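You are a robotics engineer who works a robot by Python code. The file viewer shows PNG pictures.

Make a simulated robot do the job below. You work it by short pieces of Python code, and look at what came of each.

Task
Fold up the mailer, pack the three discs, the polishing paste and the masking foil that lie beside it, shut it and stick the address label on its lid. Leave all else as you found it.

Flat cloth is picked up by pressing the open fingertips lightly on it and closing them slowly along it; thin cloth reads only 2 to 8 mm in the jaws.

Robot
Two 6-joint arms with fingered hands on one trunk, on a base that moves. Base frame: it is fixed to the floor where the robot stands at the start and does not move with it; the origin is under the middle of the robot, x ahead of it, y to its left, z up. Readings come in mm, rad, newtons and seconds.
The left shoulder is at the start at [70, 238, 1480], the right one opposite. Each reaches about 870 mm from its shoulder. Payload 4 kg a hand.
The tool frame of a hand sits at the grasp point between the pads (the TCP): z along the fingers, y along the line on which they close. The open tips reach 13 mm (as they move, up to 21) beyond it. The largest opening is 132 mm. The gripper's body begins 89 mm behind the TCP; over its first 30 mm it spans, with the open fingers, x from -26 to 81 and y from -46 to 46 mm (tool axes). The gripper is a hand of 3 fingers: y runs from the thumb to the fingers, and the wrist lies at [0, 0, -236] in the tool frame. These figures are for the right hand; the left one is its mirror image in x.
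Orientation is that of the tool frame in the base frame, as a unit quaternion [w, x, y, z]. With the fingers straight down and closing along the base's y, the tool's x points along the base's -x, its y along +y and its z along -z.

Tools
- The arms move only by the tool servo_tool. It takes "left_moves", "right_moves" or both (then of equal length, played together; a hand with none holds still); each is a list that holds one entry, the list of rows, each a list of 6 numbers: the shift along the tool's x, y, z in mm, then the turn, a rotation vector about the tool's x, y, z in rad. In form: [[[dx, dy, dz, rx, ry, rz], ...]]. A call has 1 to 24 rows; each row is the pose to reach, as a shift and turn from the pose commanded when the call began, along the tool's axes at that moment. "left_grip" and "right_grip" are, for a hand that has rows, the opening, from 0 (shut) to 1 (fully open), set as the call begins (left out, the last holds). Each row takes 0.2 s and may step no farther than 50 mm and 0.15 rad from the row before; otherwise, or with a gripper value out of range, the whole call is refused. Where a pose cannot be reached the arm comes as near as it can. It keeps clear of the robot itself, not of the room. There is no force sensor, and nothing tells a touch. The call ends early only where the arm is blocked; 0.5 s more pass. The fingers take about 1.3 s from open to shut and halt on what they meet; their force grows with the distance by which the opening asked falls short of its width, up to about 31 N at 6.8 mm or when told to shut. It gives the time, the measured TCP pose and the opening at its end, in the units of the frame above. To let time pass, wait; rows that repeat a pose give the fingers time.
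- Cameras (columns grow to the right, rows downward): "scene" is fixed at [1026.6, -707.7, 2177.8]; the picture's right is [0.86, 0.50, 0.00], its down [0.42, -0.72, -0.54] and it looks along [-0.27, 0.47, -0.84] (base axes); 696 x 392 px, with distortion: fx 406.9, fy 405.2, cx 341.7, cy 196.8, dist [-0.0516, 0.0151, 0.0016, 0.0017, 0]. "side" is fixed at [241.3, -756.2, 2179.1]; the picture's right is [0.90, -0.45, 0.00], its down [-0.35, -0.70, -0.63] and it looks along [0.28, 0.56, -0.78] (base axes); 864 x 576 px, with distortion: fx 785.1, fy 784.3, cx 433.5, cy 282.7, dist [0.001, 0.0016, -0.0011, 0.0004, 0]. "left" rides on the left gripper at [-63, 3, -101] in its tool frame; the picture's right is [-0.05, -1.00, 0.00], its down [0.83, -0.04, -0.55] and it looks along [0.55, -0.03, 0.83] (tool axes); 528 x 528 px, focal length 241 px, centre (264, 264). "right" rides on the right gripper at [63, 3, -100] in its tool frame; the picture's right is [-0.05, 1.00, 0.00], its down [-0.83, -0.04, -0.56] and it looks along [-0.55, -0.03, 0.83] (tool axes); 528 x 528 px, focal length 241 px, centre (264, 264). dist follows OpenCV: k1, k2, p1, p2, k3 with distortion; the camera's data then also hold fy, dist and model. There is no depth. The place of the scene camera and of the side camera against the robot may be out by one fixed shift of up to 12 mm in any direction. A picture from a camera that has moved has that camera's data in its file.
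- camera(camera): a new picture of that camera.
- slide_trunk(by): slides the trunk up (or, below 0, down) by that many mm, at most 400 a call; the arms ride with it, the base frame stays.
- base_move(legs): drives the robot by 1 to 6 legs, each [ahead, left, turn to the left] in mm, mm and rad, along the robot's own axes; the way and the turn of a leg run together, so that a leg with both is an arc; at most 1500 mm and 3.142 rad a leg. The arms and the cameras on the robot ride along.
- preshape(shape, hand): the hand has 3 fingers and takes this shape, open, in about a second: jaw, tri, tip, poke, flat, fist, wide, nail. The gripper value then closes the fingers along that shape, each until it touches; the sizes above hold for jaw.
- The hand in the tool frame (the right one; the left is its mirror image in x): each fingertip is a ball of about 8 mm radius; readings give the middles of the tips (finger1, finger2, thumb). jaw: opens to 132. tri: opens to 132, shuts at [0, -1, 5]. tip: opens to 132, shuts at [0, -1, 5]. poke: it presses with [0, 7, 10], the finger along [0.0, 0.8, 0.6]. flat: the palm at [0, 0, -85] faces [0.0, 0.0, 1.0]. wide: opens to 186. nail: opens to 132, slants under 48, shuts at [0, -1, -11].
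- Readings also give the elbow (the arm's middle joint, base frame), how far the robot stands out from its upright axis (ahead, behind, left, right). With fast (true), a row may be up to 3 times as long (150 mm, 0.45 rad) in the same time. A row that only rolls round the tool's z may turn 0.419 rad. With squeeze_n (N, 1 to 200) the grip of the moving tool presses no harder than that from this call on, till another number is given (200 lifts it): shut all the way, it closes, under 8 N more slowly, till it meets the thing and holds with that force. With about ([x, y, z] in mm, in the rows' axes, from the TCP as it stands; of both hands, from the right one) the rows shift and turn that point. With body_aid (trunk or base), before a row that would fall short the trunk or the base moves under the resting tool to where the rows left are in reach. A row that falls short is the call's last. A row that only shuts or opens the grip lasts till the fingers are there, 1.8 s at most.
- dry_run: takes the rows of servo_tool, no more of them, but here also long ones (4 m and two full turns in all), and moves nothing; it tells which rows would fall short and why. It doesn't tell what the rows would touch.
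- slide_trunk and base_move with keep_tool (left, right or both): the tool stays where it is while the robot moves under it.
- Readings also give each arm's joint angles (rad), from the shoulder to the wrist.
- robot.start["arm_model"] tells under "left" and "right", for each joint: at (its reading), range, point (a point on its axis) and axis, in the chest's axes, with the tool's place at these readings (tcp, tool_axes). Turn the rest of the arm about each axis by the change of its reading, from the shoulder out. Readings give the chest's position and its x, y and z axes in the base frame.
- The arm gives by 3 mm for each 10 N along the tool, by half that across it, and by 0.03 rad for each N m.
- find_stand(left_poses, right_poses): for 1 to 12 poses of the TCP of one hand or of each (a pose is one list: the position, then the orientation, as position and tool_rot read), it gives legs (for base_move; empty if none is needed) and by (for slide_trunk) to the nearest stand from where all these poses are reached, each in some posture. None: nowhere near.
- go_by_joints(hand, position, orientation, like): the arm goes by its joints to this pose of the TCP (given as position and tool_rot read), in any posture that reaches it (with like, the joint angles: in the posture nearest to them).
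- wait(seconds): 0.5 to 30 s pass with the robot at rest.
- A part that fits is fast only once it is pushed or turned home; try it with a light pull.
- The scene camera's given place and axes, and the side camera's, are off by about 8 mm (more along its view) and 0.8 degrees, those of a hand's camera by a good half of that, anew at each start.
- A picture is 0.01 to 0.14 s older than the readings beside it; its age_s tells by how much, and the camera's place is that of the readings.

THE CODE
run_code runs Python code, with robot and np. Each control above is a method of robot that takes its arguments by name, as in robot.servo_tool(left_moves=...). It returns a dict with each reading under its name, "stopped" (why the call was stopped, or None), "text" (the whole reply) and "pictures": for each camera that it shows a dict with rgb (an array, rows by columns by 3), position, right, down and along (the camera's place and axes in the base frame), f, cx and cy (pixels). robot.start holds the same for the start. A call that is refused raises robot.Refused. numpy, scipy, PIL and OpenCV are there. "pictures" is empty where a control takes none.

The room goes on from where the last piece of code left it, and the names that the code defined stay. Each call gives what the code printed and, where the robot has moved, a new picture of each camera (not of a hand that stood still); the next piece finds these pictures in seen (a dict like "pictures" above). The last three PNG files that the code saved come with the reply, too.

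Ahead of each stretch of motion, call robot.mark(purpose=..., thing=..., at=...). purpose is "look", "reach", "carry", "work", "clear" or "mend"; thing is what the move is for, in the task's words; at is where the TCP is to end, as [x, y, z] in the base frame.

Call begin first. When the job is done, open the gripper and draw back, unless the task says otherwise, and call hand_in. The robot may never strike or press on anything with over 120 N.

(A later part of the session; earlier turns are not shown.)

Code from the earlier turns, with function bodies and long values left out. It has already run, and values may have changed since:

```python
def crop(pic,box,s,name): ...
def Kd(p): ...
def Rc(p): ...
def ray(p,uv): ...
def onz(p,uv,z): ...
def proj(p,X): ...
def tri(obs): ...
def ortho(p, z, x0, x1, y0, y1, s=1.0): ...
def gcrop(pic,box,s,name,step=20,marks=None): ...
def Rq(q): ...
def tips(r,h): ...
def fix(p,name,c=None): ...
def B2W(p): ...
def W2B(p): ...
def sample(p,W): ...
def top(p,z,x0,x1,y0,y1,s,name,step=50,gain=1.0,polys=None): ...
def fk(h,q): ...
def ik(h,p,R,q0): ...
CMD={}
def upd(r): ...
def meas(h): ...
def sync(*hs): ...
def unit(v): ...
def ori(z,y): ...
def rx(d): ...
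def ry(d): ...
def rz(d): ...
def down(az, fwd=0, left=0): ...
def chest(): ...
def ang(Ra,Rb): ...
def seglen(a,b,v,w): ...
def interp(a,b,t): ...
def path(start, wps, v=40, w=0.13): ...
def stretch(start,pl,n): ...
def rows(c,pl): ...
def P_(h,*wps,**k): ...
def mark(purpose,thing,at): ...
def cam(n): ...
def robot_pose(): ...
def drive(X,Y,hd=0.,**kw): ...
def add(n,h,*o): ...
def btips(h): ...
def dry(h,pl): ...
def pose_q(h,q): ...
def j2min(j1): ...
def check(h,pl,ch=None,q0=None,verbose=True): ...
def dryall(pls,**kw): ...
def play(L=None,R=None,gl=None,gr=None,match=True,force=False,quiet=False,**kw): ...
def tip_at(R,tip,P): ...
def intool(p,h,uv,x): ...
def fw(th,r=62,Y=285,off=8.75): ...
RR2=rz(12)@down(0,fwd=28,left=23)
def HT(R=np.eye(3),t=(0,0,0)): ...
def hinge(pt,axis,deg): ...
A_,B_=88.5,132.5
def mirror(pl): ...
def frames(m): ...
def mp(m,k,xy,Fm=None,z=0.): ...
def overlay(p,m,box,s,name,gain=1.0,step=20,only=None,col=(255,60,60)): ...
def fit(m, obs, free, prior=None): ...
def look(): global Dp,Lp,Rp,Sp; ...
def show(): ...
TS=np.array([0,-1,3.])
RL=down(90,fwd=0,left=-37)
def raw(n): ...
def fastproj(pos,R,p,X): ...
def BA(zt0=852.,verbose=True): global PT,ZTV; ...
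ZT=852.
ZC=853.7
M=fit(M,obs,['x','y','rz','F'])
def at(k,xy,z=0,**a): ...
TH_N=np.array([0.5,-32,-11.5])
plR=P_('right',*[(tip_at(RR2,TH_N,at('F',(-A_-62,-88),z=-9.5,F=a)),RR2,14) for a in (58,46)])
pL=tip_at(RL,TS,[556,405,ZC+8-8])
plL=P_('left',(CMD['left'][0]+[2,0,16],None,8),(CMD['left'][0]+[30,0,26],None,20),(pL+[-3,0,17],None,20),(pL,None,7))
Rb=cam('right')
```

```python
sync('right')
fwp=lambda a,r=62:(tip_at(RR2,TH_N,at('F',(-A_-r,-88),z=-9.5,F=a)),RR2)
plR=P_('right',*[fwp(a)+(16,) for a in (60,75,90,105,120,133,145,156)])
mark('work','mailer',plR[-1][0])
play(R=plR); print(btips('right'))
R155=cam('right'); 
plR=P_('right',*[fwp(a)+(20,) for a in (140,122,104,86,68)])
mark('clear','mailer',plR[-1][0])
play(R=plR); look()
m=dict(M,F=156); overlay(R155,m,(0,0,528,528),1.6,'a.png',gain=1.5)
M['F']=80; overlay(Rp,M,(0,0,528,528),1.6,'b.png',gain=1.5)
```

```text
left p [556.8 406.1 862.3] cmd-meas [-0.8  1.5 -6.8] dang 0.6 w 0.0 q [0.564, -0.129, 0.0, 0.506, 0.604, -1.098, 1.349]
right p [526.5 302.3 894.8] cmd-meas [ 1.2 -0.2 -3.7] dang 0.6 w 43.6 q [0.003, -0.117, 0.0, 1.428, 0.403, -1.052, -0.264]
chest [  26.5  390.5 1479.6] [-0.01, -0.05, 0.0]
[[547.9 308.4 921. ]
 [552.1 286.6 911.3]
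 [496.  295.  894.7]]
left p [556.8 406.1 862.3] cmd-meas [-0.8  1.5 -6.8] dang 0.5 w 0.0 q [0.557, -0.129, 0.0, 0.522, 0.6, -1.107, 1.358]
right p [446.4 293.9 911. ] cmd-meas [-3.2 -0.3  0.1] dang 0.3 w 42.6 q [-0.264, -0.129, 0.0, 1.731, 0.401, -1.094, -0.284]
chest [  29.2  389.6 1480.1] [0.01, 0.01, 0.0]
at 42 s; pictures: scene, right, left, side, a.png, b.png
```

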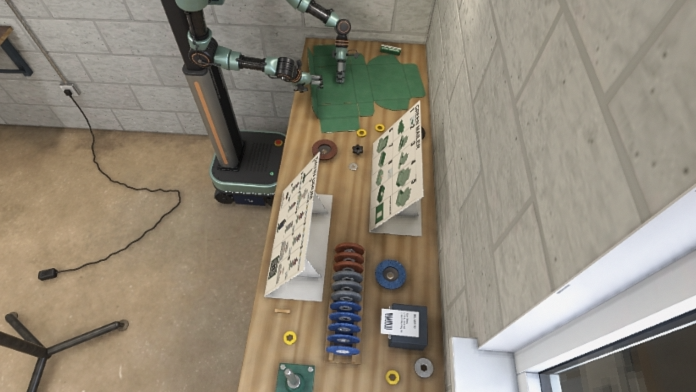

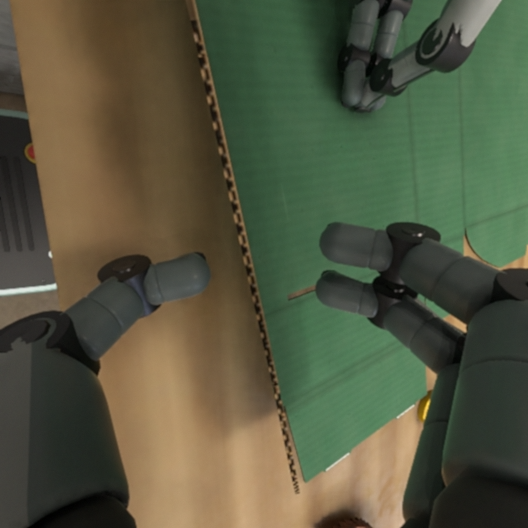

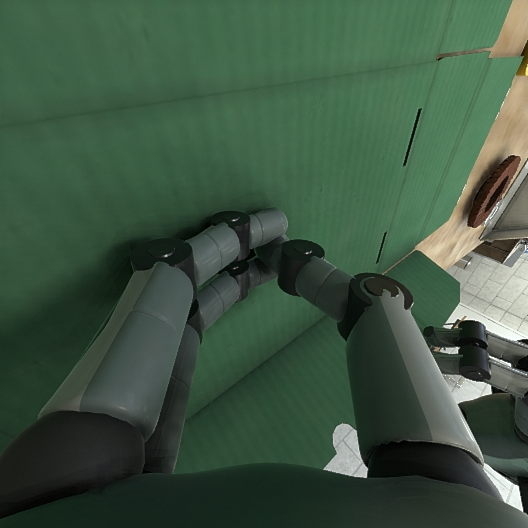

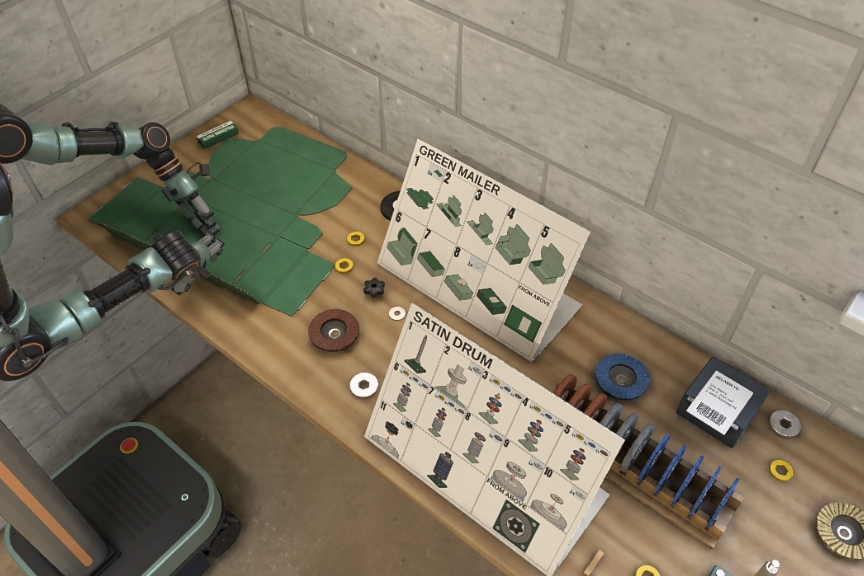

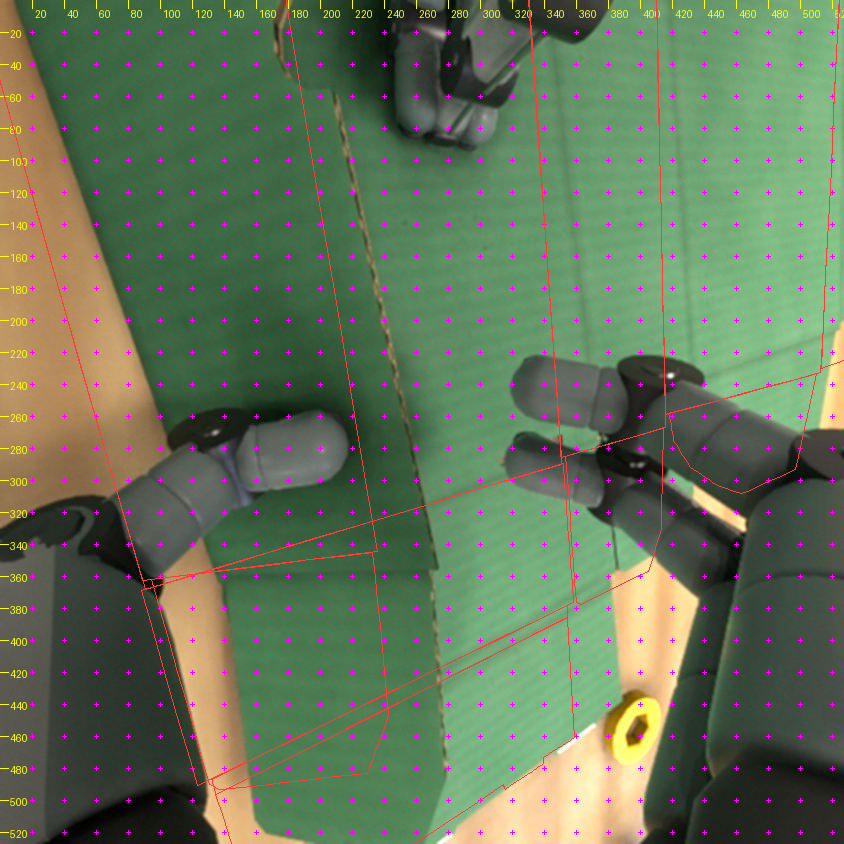

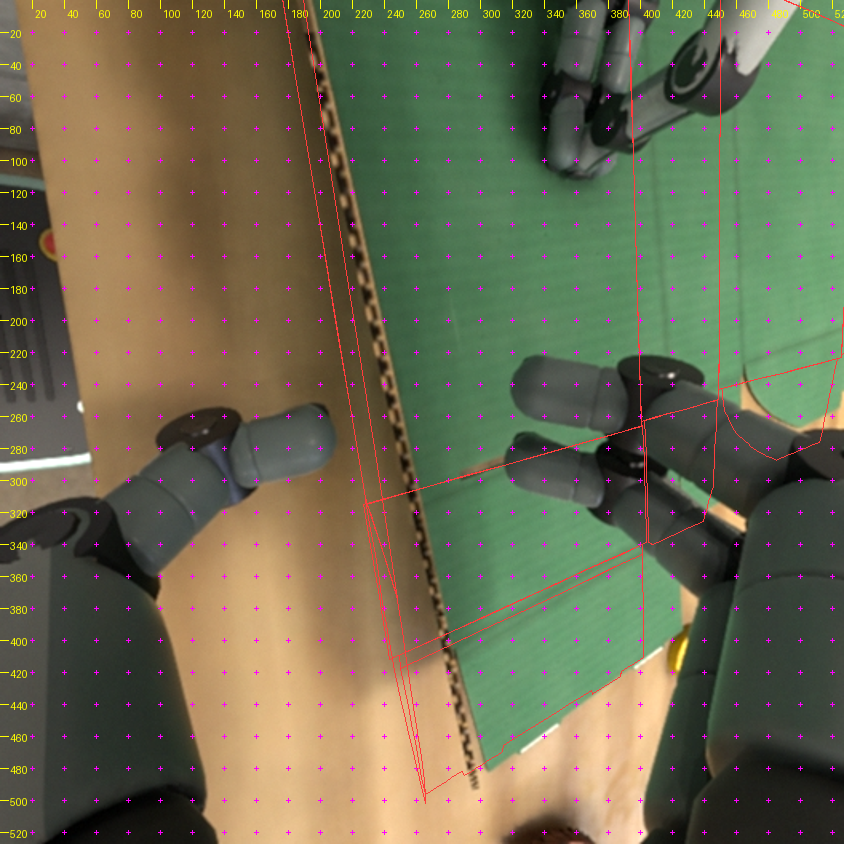

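```python
gcrop(Dp,(70,110,370,350),4.5,'a.png')
gcrop(Lp,(264,0,528,330),3,'b.png')
```

```text
at 42 s; pictures: a.png, b.png
```

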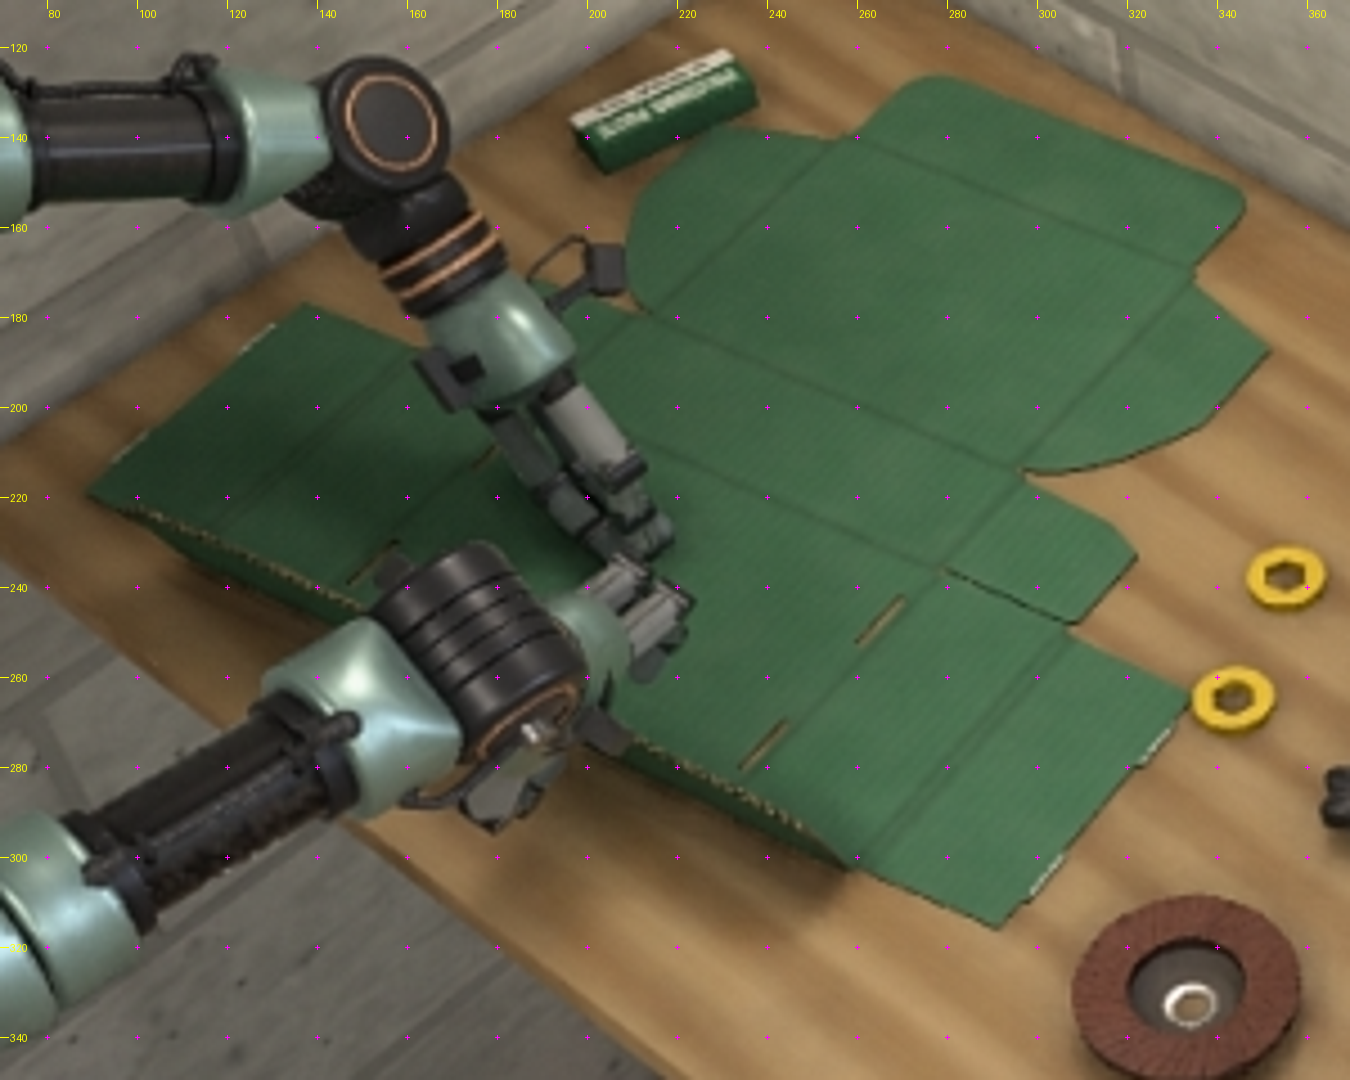

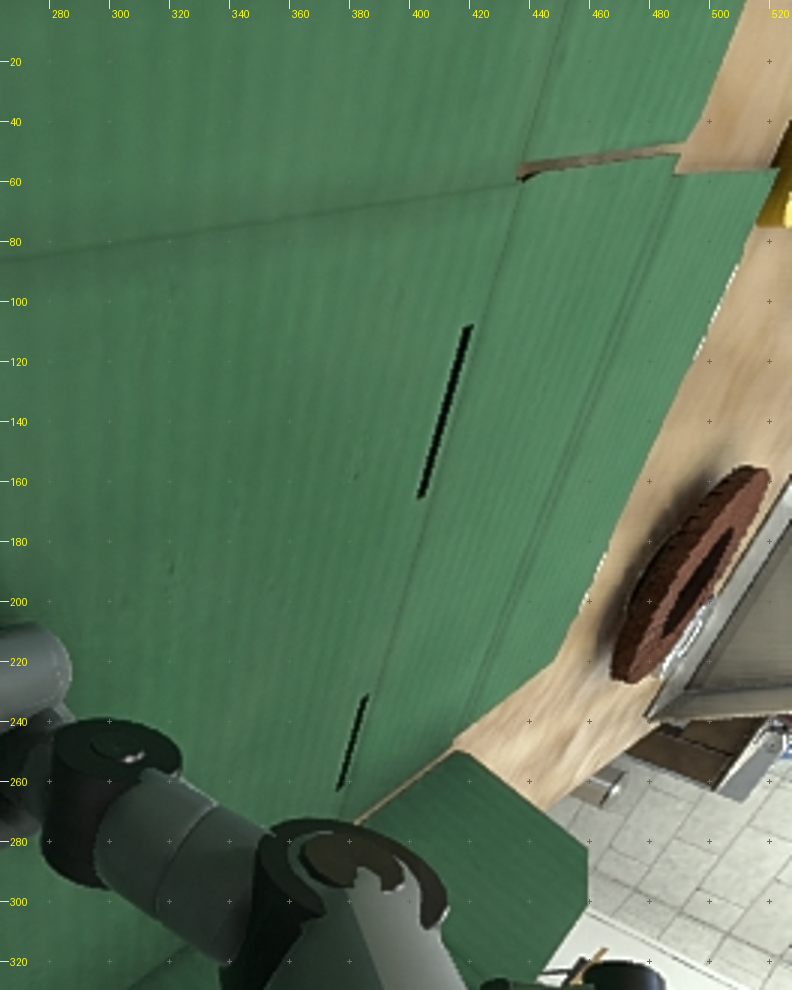

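```python
obs=[(Dp,'IR',(-83,-293.5),(291,315.5)),(Dp,'IR',(83,-293.5),(334.3,263.7)),(Dp,'IL',(-83,293.5),(89,219.3)),(Dp,'IL',(83,293.5),(137.3,176.7)),(Dp,'WR',(312,-191),(351.5,187.3)),(Dp,'eKR',(149,-214),(322.3,233.3)),
(Lp,'eFR',(-149,-214),(459.5,283)),(Lp,'eFR',(-160,-191),(459.7,300)),(Lp,'IR',(83,-293.5),(522.7,56)),(Lp,'IR',(-83,-293.5),(448.3,219.5)),(Lp,'base',(89,-129.3),(436,58)),
(Rp,'IR',(-83,-293.5),(304.5,482)),(Rp,'eFR',(-149,-214),(297,492))]
M=fit(M,obs,['x','y','rz','F'])
m=fit(dict(M,F=150),[(R155,'F',(-165.5,-129.3),(273.5,355)),(R155,'eFR',(-160,-191),(279,484))],['F'])
print(W2B(onz(Dp,(343.5,264.3),ZT+5)),W2B(PT['y1']))
```

```text
{'x': 532.4, 'y': 389.4, 'rz': 10.3, 'F': 68.9} res [ 1.1  0.5  1.2  0.6 -1.2 -0.5 -0.5 -0.3  1.  -0.4  0.4 -0.3  2.3 -0.2  1.7  0.5  2.2 -0.1  1.9 -0.8  1.5  3.7 -2.9 -2.8 -4.4 -2. ]
{'F': 134.9} res [-8.7 12.1  0.7 -9.7]
[675.6  99.  857. ] [656.5 102.9 857.5]
at 42 s; pictures: none, as the robot has not moved
```

```python
M['F']=70; sync('right')
RR3=rz(12)@down(0,fwd=16,left=28)
fwp=lambda a,r:(tip_at(RR3,TH_N,at('F',(-A_-r,-64),z=-9.5,F=a)),RR3)
plR=P_('right',fwp(62,66)+(16,))
play(L=P_('left',(CMD['left'][0]+[1,0,-3.5],None)),R=plR,quiet=True) if False else None
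plR=plR+path(plR[-1],[fwp(a,r)+(15,) for a,r in ((75,66),(90,65),(105,63),(120,61),(134,59),(147,58),(160,58),(171,58),(180,58))])
check('right',plR)
mark('work','mailer',plR[-1][0])
play(L=P_('left',(CMD['left'][0]+[0,0,-3.5],None)),R=plR,match=False); print(btips('right'))
look()
overlay(Rp,dict(M,F=175),(0,0,528,528),1.6,'a.png',gain=1.5)
overlay(Dp,dict(M,F=175),(70,110,370,350),4,'b.png',gain=1.3)
```

```text
right n 15 ikerr 0.0 margin 0.28 self 0.02 |j6|>1.10 jump 0.12 armYmax 273 armZmin 1006 q [0.29, -0.11, 0.0, 0.97, 0.47, -1.1, -0.3]
left p [550.4 408.8 861.8] cmd-meas [ 5.6 -1.2 -9.8] dang 1.0 w 0.0 q [0.586, -0.127, 0.0, 0.454, 0.616, -1.072, 1.33]
right p [536.4 331.2 877.6] cmd-meas [ 10.5  -2.5 -17.4] dang 0.9 w 45.6 q [0.253, -0.122, 0.0, 1.077, 0.429, -1.175, -0.244]
chest [  16.8  390.8 1480. ] [-0.03, -0.44, 0.0]
[[562.1 338.4 899.3]
 [566.  317.3 887.9]
 [508.6 318.6 890.1]]
at 46 s; pictures: scene, right, left, side, a.png, b.png
```

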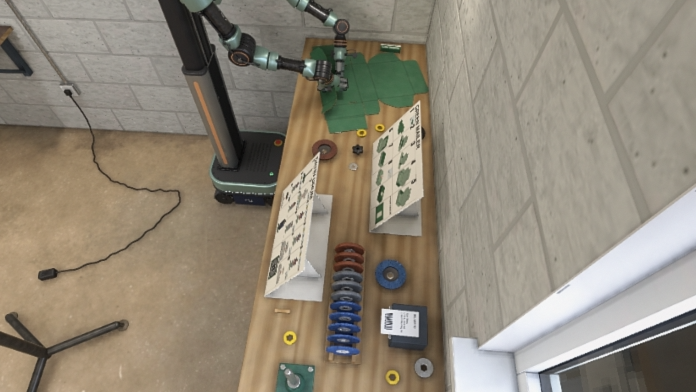

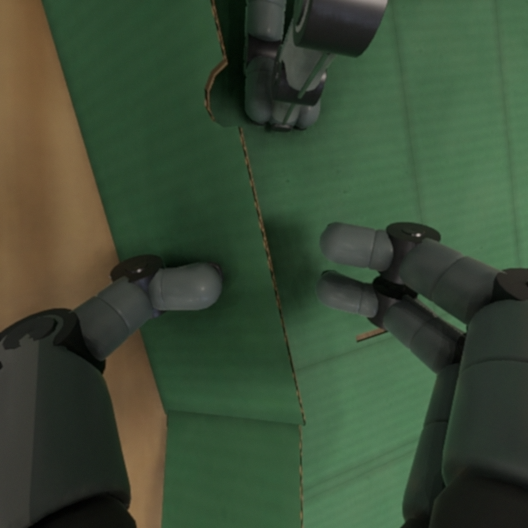

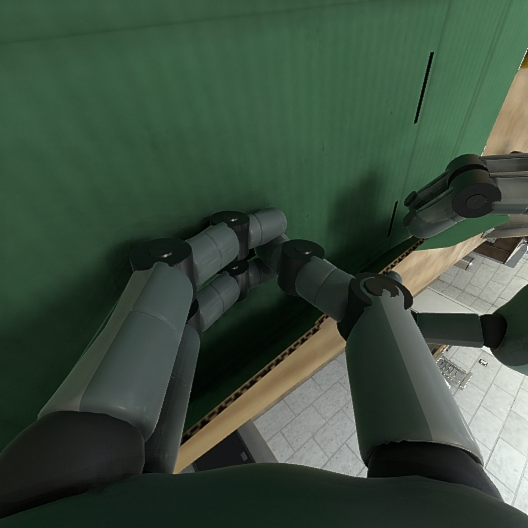

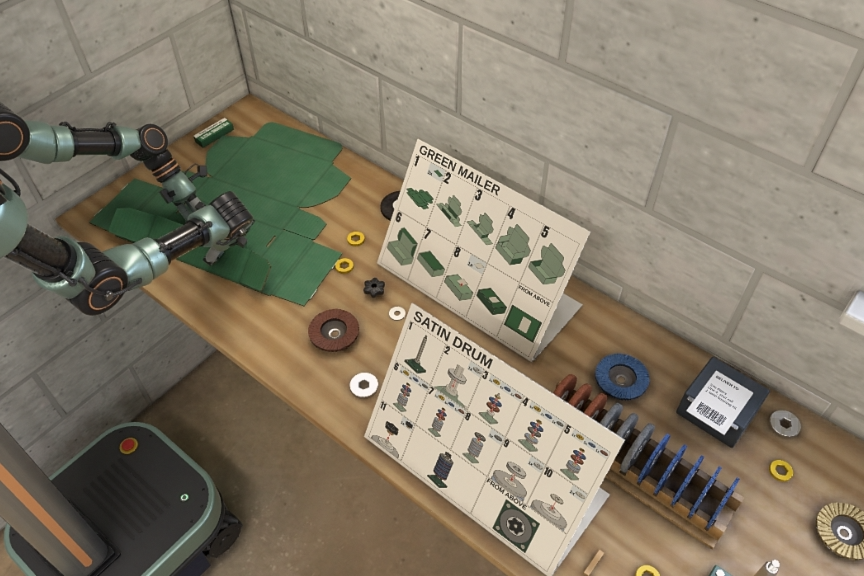

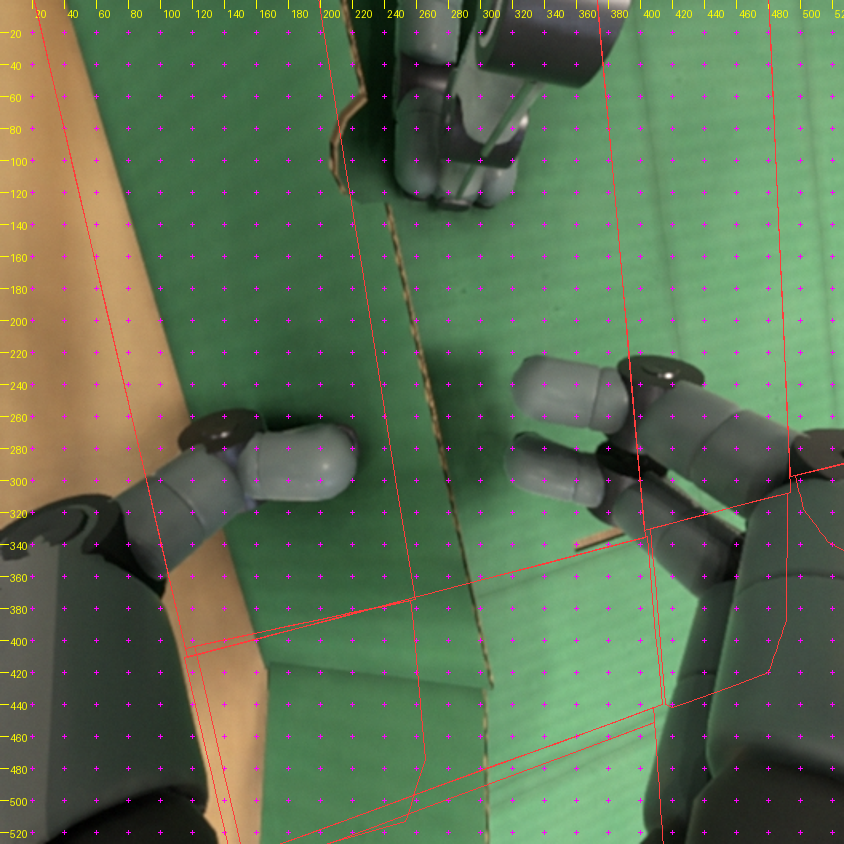

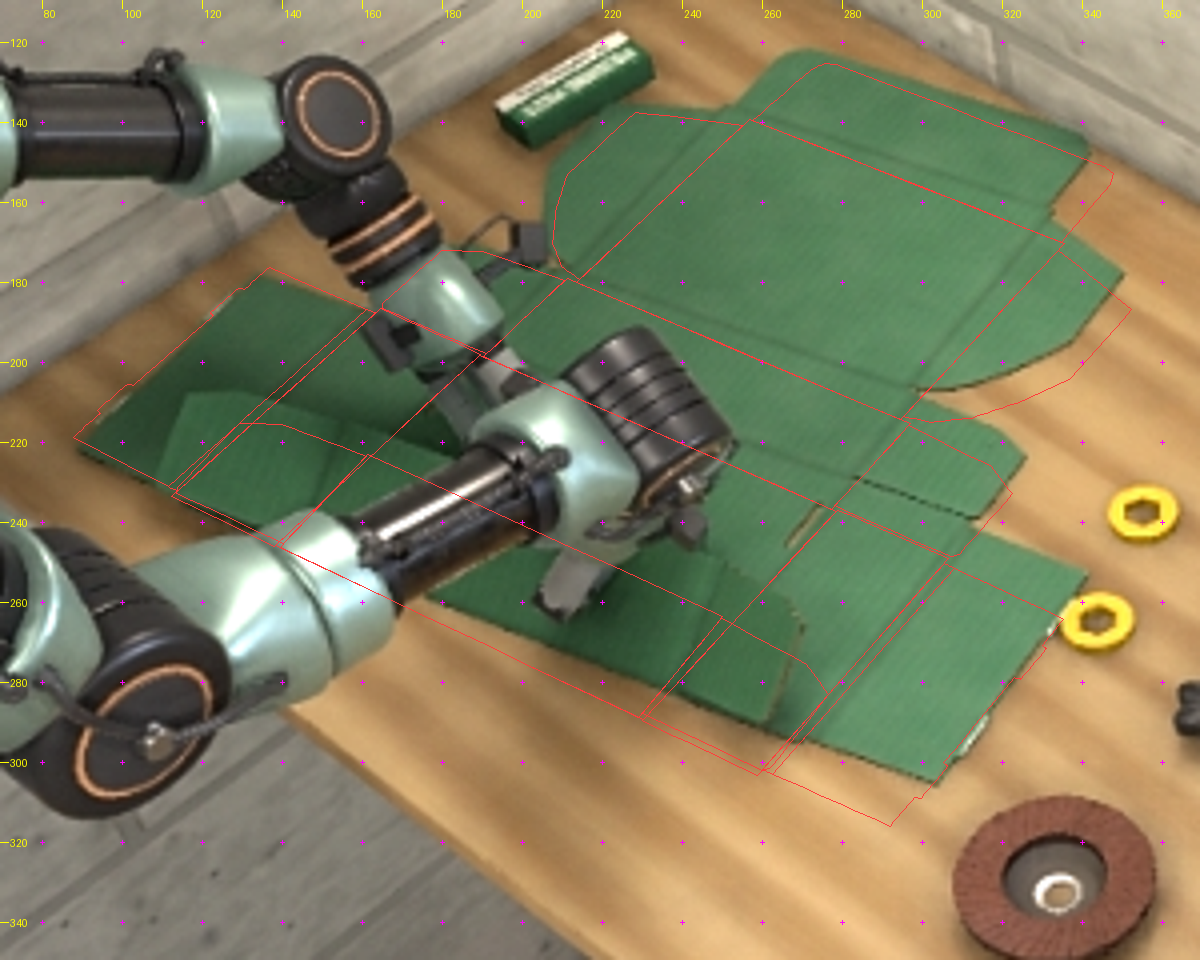

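```python
Rmax,Dmax,Lmax=Rp,Dp,Lp; thumb_max=btips('right')[2]
c=CMD['right'][0]
plR=P_('right',(c+[-8,0,20],None,10),(c+[-28,-4,42],None,15),(c+[-55,-9,54],None,18),(c+[-85,-14,52],None,20),(c+[-105,-18,46],None,20))
mark('mend','mailer',plR[-1][0])
play(L=P_('left',(CMD['left'][0]+[-2,0,5],None,3)),R=plR,match=False); look()
gcrop(Dp,(70,110,370,350),4.5,'a.png')
gcrop(Lp,(264,0,528,330),3,'b.png')
gcrop(Rp,(0,0,528,528),2,'c.png')
```

```text
left n 11 ikerr 7.4 margin 0.15 self 0.15 |j6|>0.95 jump 0.27 armYmax 661 armZmin 993 q [0.72, -0.13, 0.0, 0.19, 0.68, -0.96, 1.25]
Traceback (most recent call last):
  File "code41", line 6, in <module>
    play(L=P_('left',(CMD['left'][0]+[-2,0,5],None,3)),R=plR,match=False); look()
    ~~~~^^^^^^^^^^^^^^^^^^^^^^^^^^^^^^^^^^^^^^^^^^^^^^^^^^^^^^^^^^^^^^^^^
  File "code16", line 22, in play
    if not force and (e>4 or ym>728): check(h,pls[h]); raise Exception('plan not ok')
                                                       ^^^^^^^^^^^^^^^^^^^^^^^^^^^^^^
Exception: plan not ok
at 46 s; pictures: none, as the robot has not moved
```

```python
play(L=P_('left',(CMD['left'][0]+[-2,0,5],None,3)),R=plR,match=False,force=True); look()
gcrop(Dp,(70,110,370,350),4.5,'a.png')
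gcrop(Lp,(264,0,528,330),3,'b.png')
gcrop(Rp,(0,0,528,528),2,'c.png')
```

```text
left p [551.1 407.7 863.3] cmd-meas [ 2.9 -0.1 -6.3] dang 0.5 w 0.0 q [0.529, -0.131, 0.0, 0.571, 0.588, -1.127, 1.375]
right p [442.  310.6 905.6] cmd-meas [-0.2  0.1  0.6] dang 0.2 w 41.8 q [-0.127, -0.12, 0.0, 1.621, 0.421, -1.333, -0.234]
chest [  28.3  389.8 1478.9] [-0.0, 0.01, 0.01]
at 49 s; pictures: scene, right, side, a.png, b.png, c.png
```

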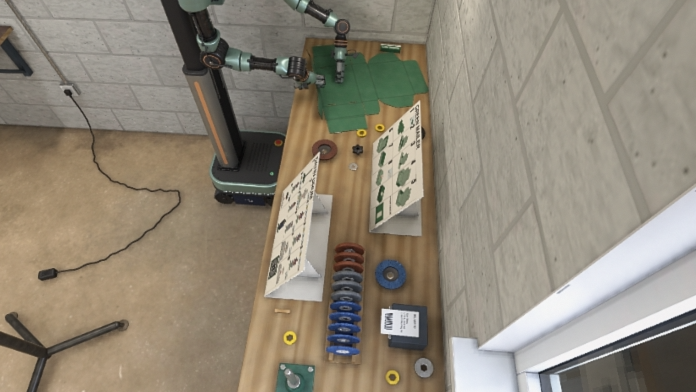

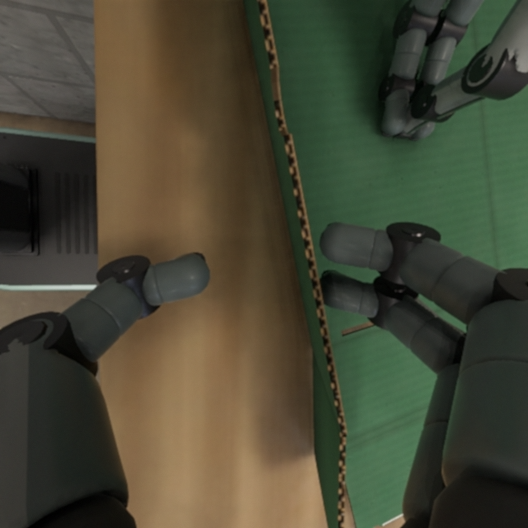

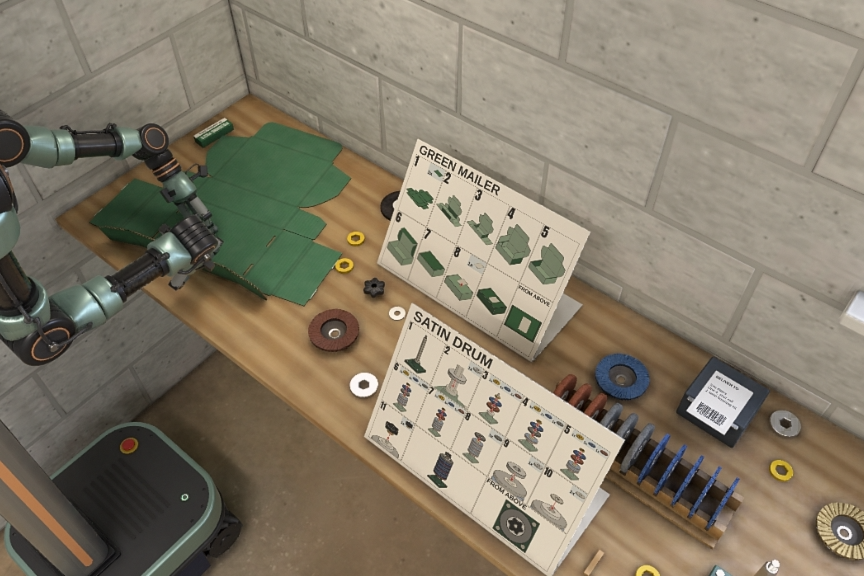

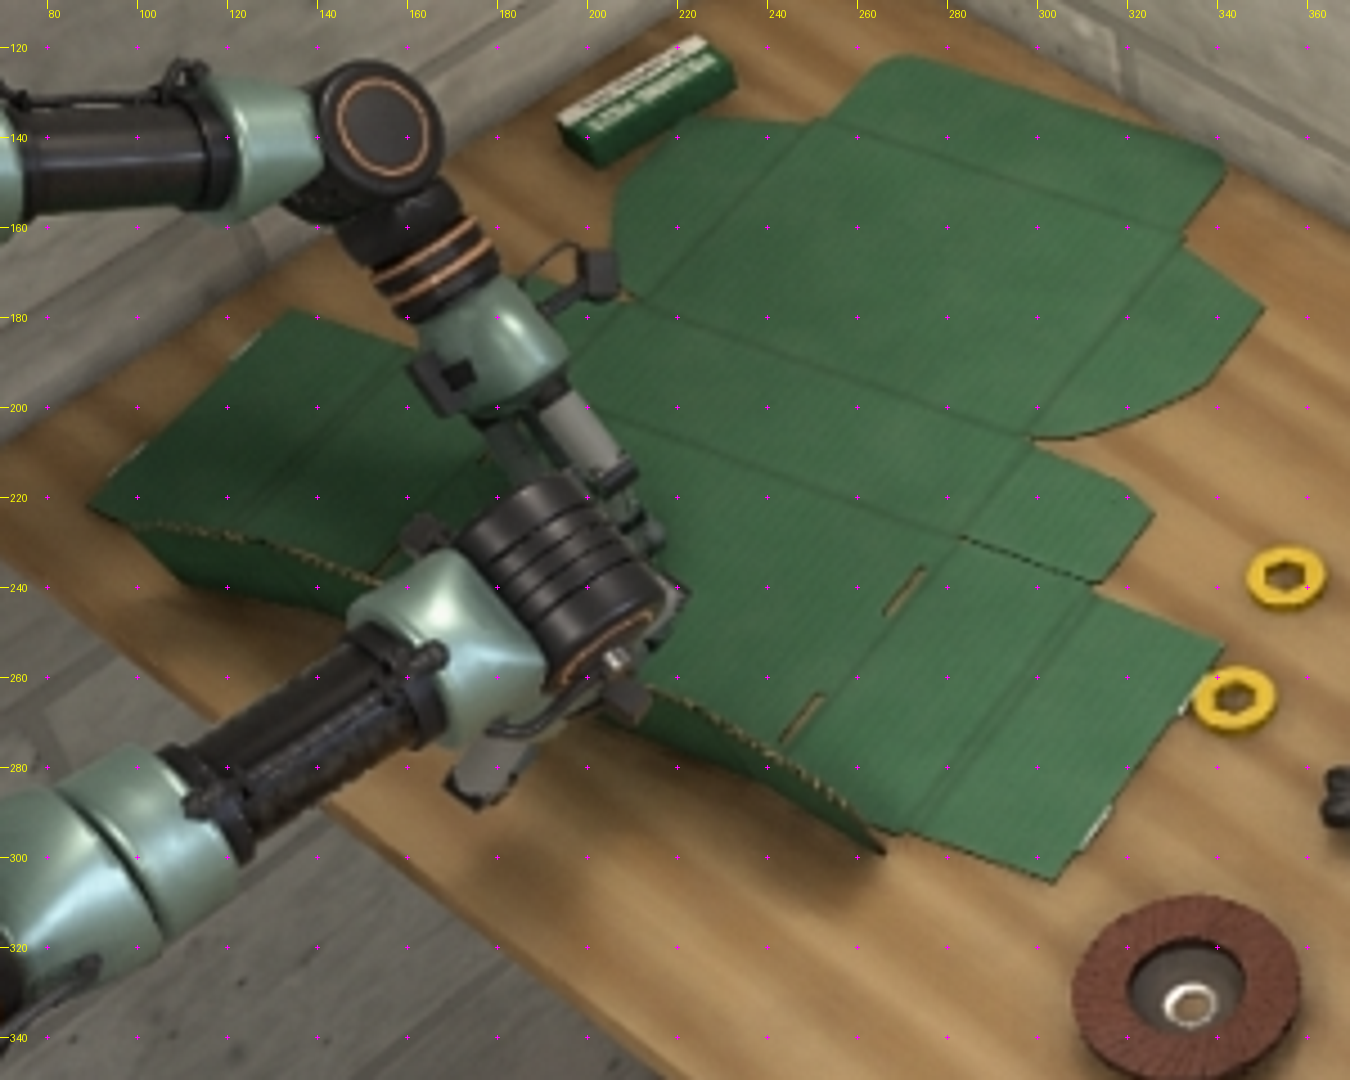

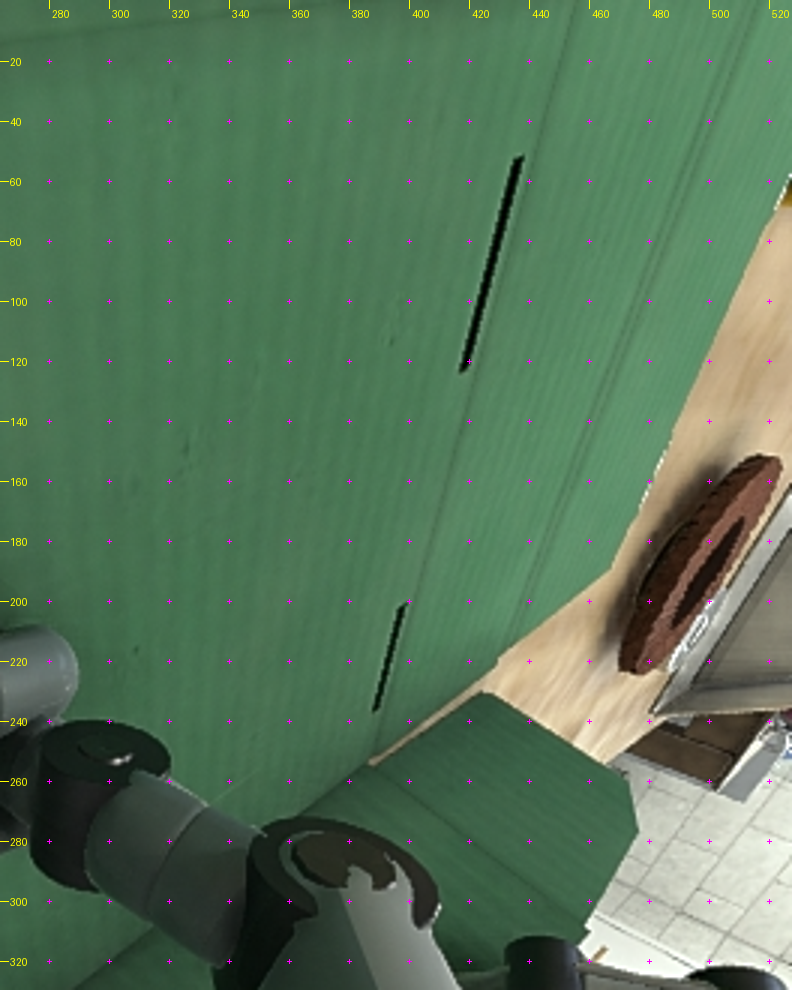

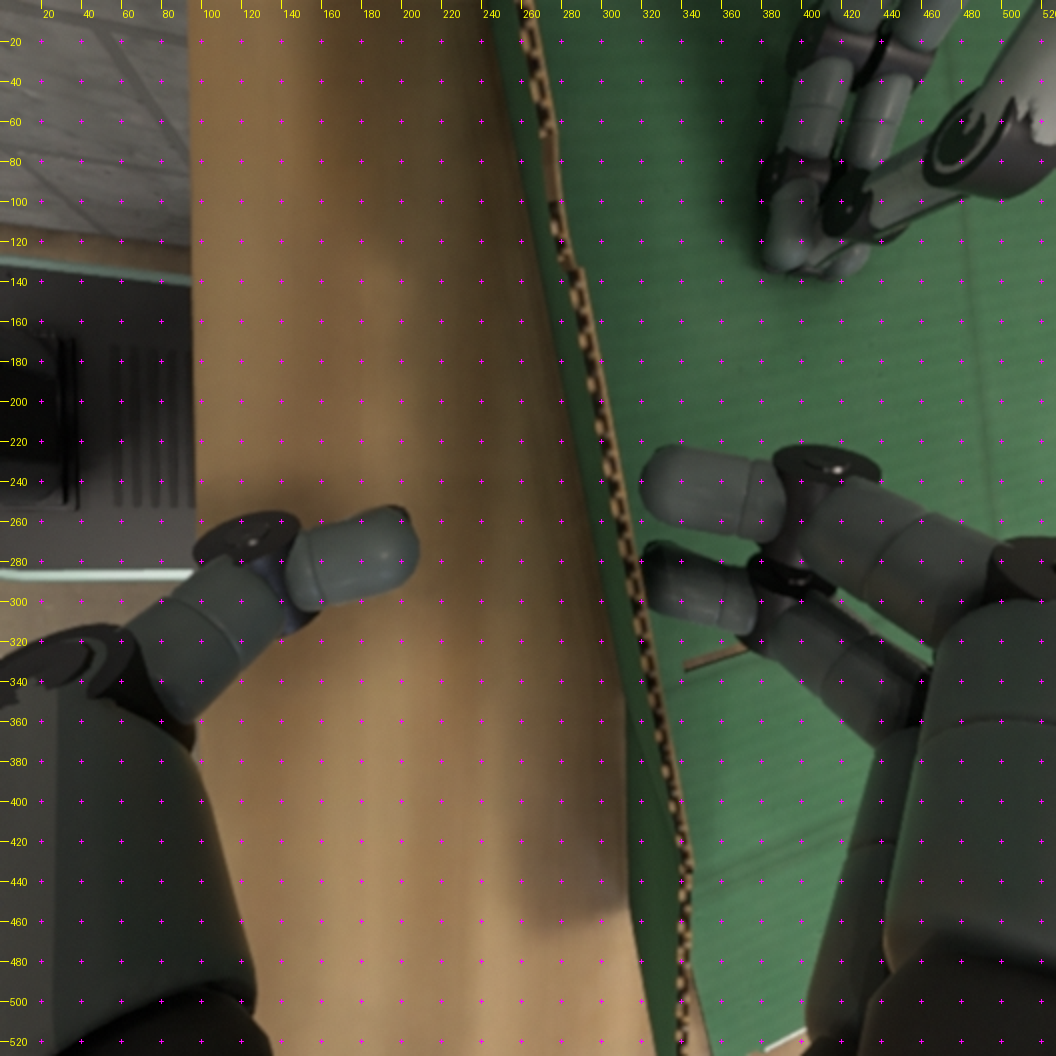

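```python
obs=[(Dp,'IR',(-83,-293.5),(304,305.5)),(Dp,'IR',(83,-293.5),(341.3,253.3)),(Dp,'IL',(-83,293.5),(89,221.7)),(Dp,'IL',(83,293.5),(134.3,178)),(Dp,'WR',(312,-191),(350.5,178.3)),(Dp,'eKR',(149,-214),(326,223.7)),
(Lp,'eFR',(-149,-214),(473,260.3)),(Lp,'eFR',(-160,-191),(476.3,276)),(Lp,'eFR',(-92,-213),(424.5,230.3)),(Lp,'F',(-165.5,-129.3),(459.5,310)),(Lp,'IR',(-83,-293.5),(467,189.5)),(Lp,'base',(-89,-129.3),(386.5,254.5)),
(Rp,'F',(-165.5,-129.3),(342,430)),(Dp,'eFR',(-92,-213),(266,299.3)),(Dp,'eFL',(-92,213),(110.5,239)),(Dp,'eFL',(-149,214),(98.5,226.3))]
M=fit(dict(M,rz=15,x=545),obs,['x','y','rz','F','eFR','eFL'])
gcrop(Dmax,(80,180,330,310),5.5,'a.png')
gcrop(Lmax,(150,150,528,500),3.4,'b.png')
print(np.linalg.inv(frames(M)['base'])@np.r_[thumb_max,1])
```

```text
{'x': 546.7, 'y': 391.5, 'rz': 14.2, 'F': 75.4, 'eFR': -10.9, 'eFL': -9.8} res [-0.3  0.2  0.5 -0.  -0.7 -0.5 -0.4 -0.8  0.6 -0.9 -0.  -0.1  1.5  1.4  2.1  1.   0.8  0.7  3.1 -0.6  0.1 -1.1  0.  -0.9 -1.8 -0.6 -0.1  1.2  0.3 -0.1 -0.2
  0.1]
[-54.8 -61.2  37.2   1. ]
at 49 s; pictures: a.png, b.png
```

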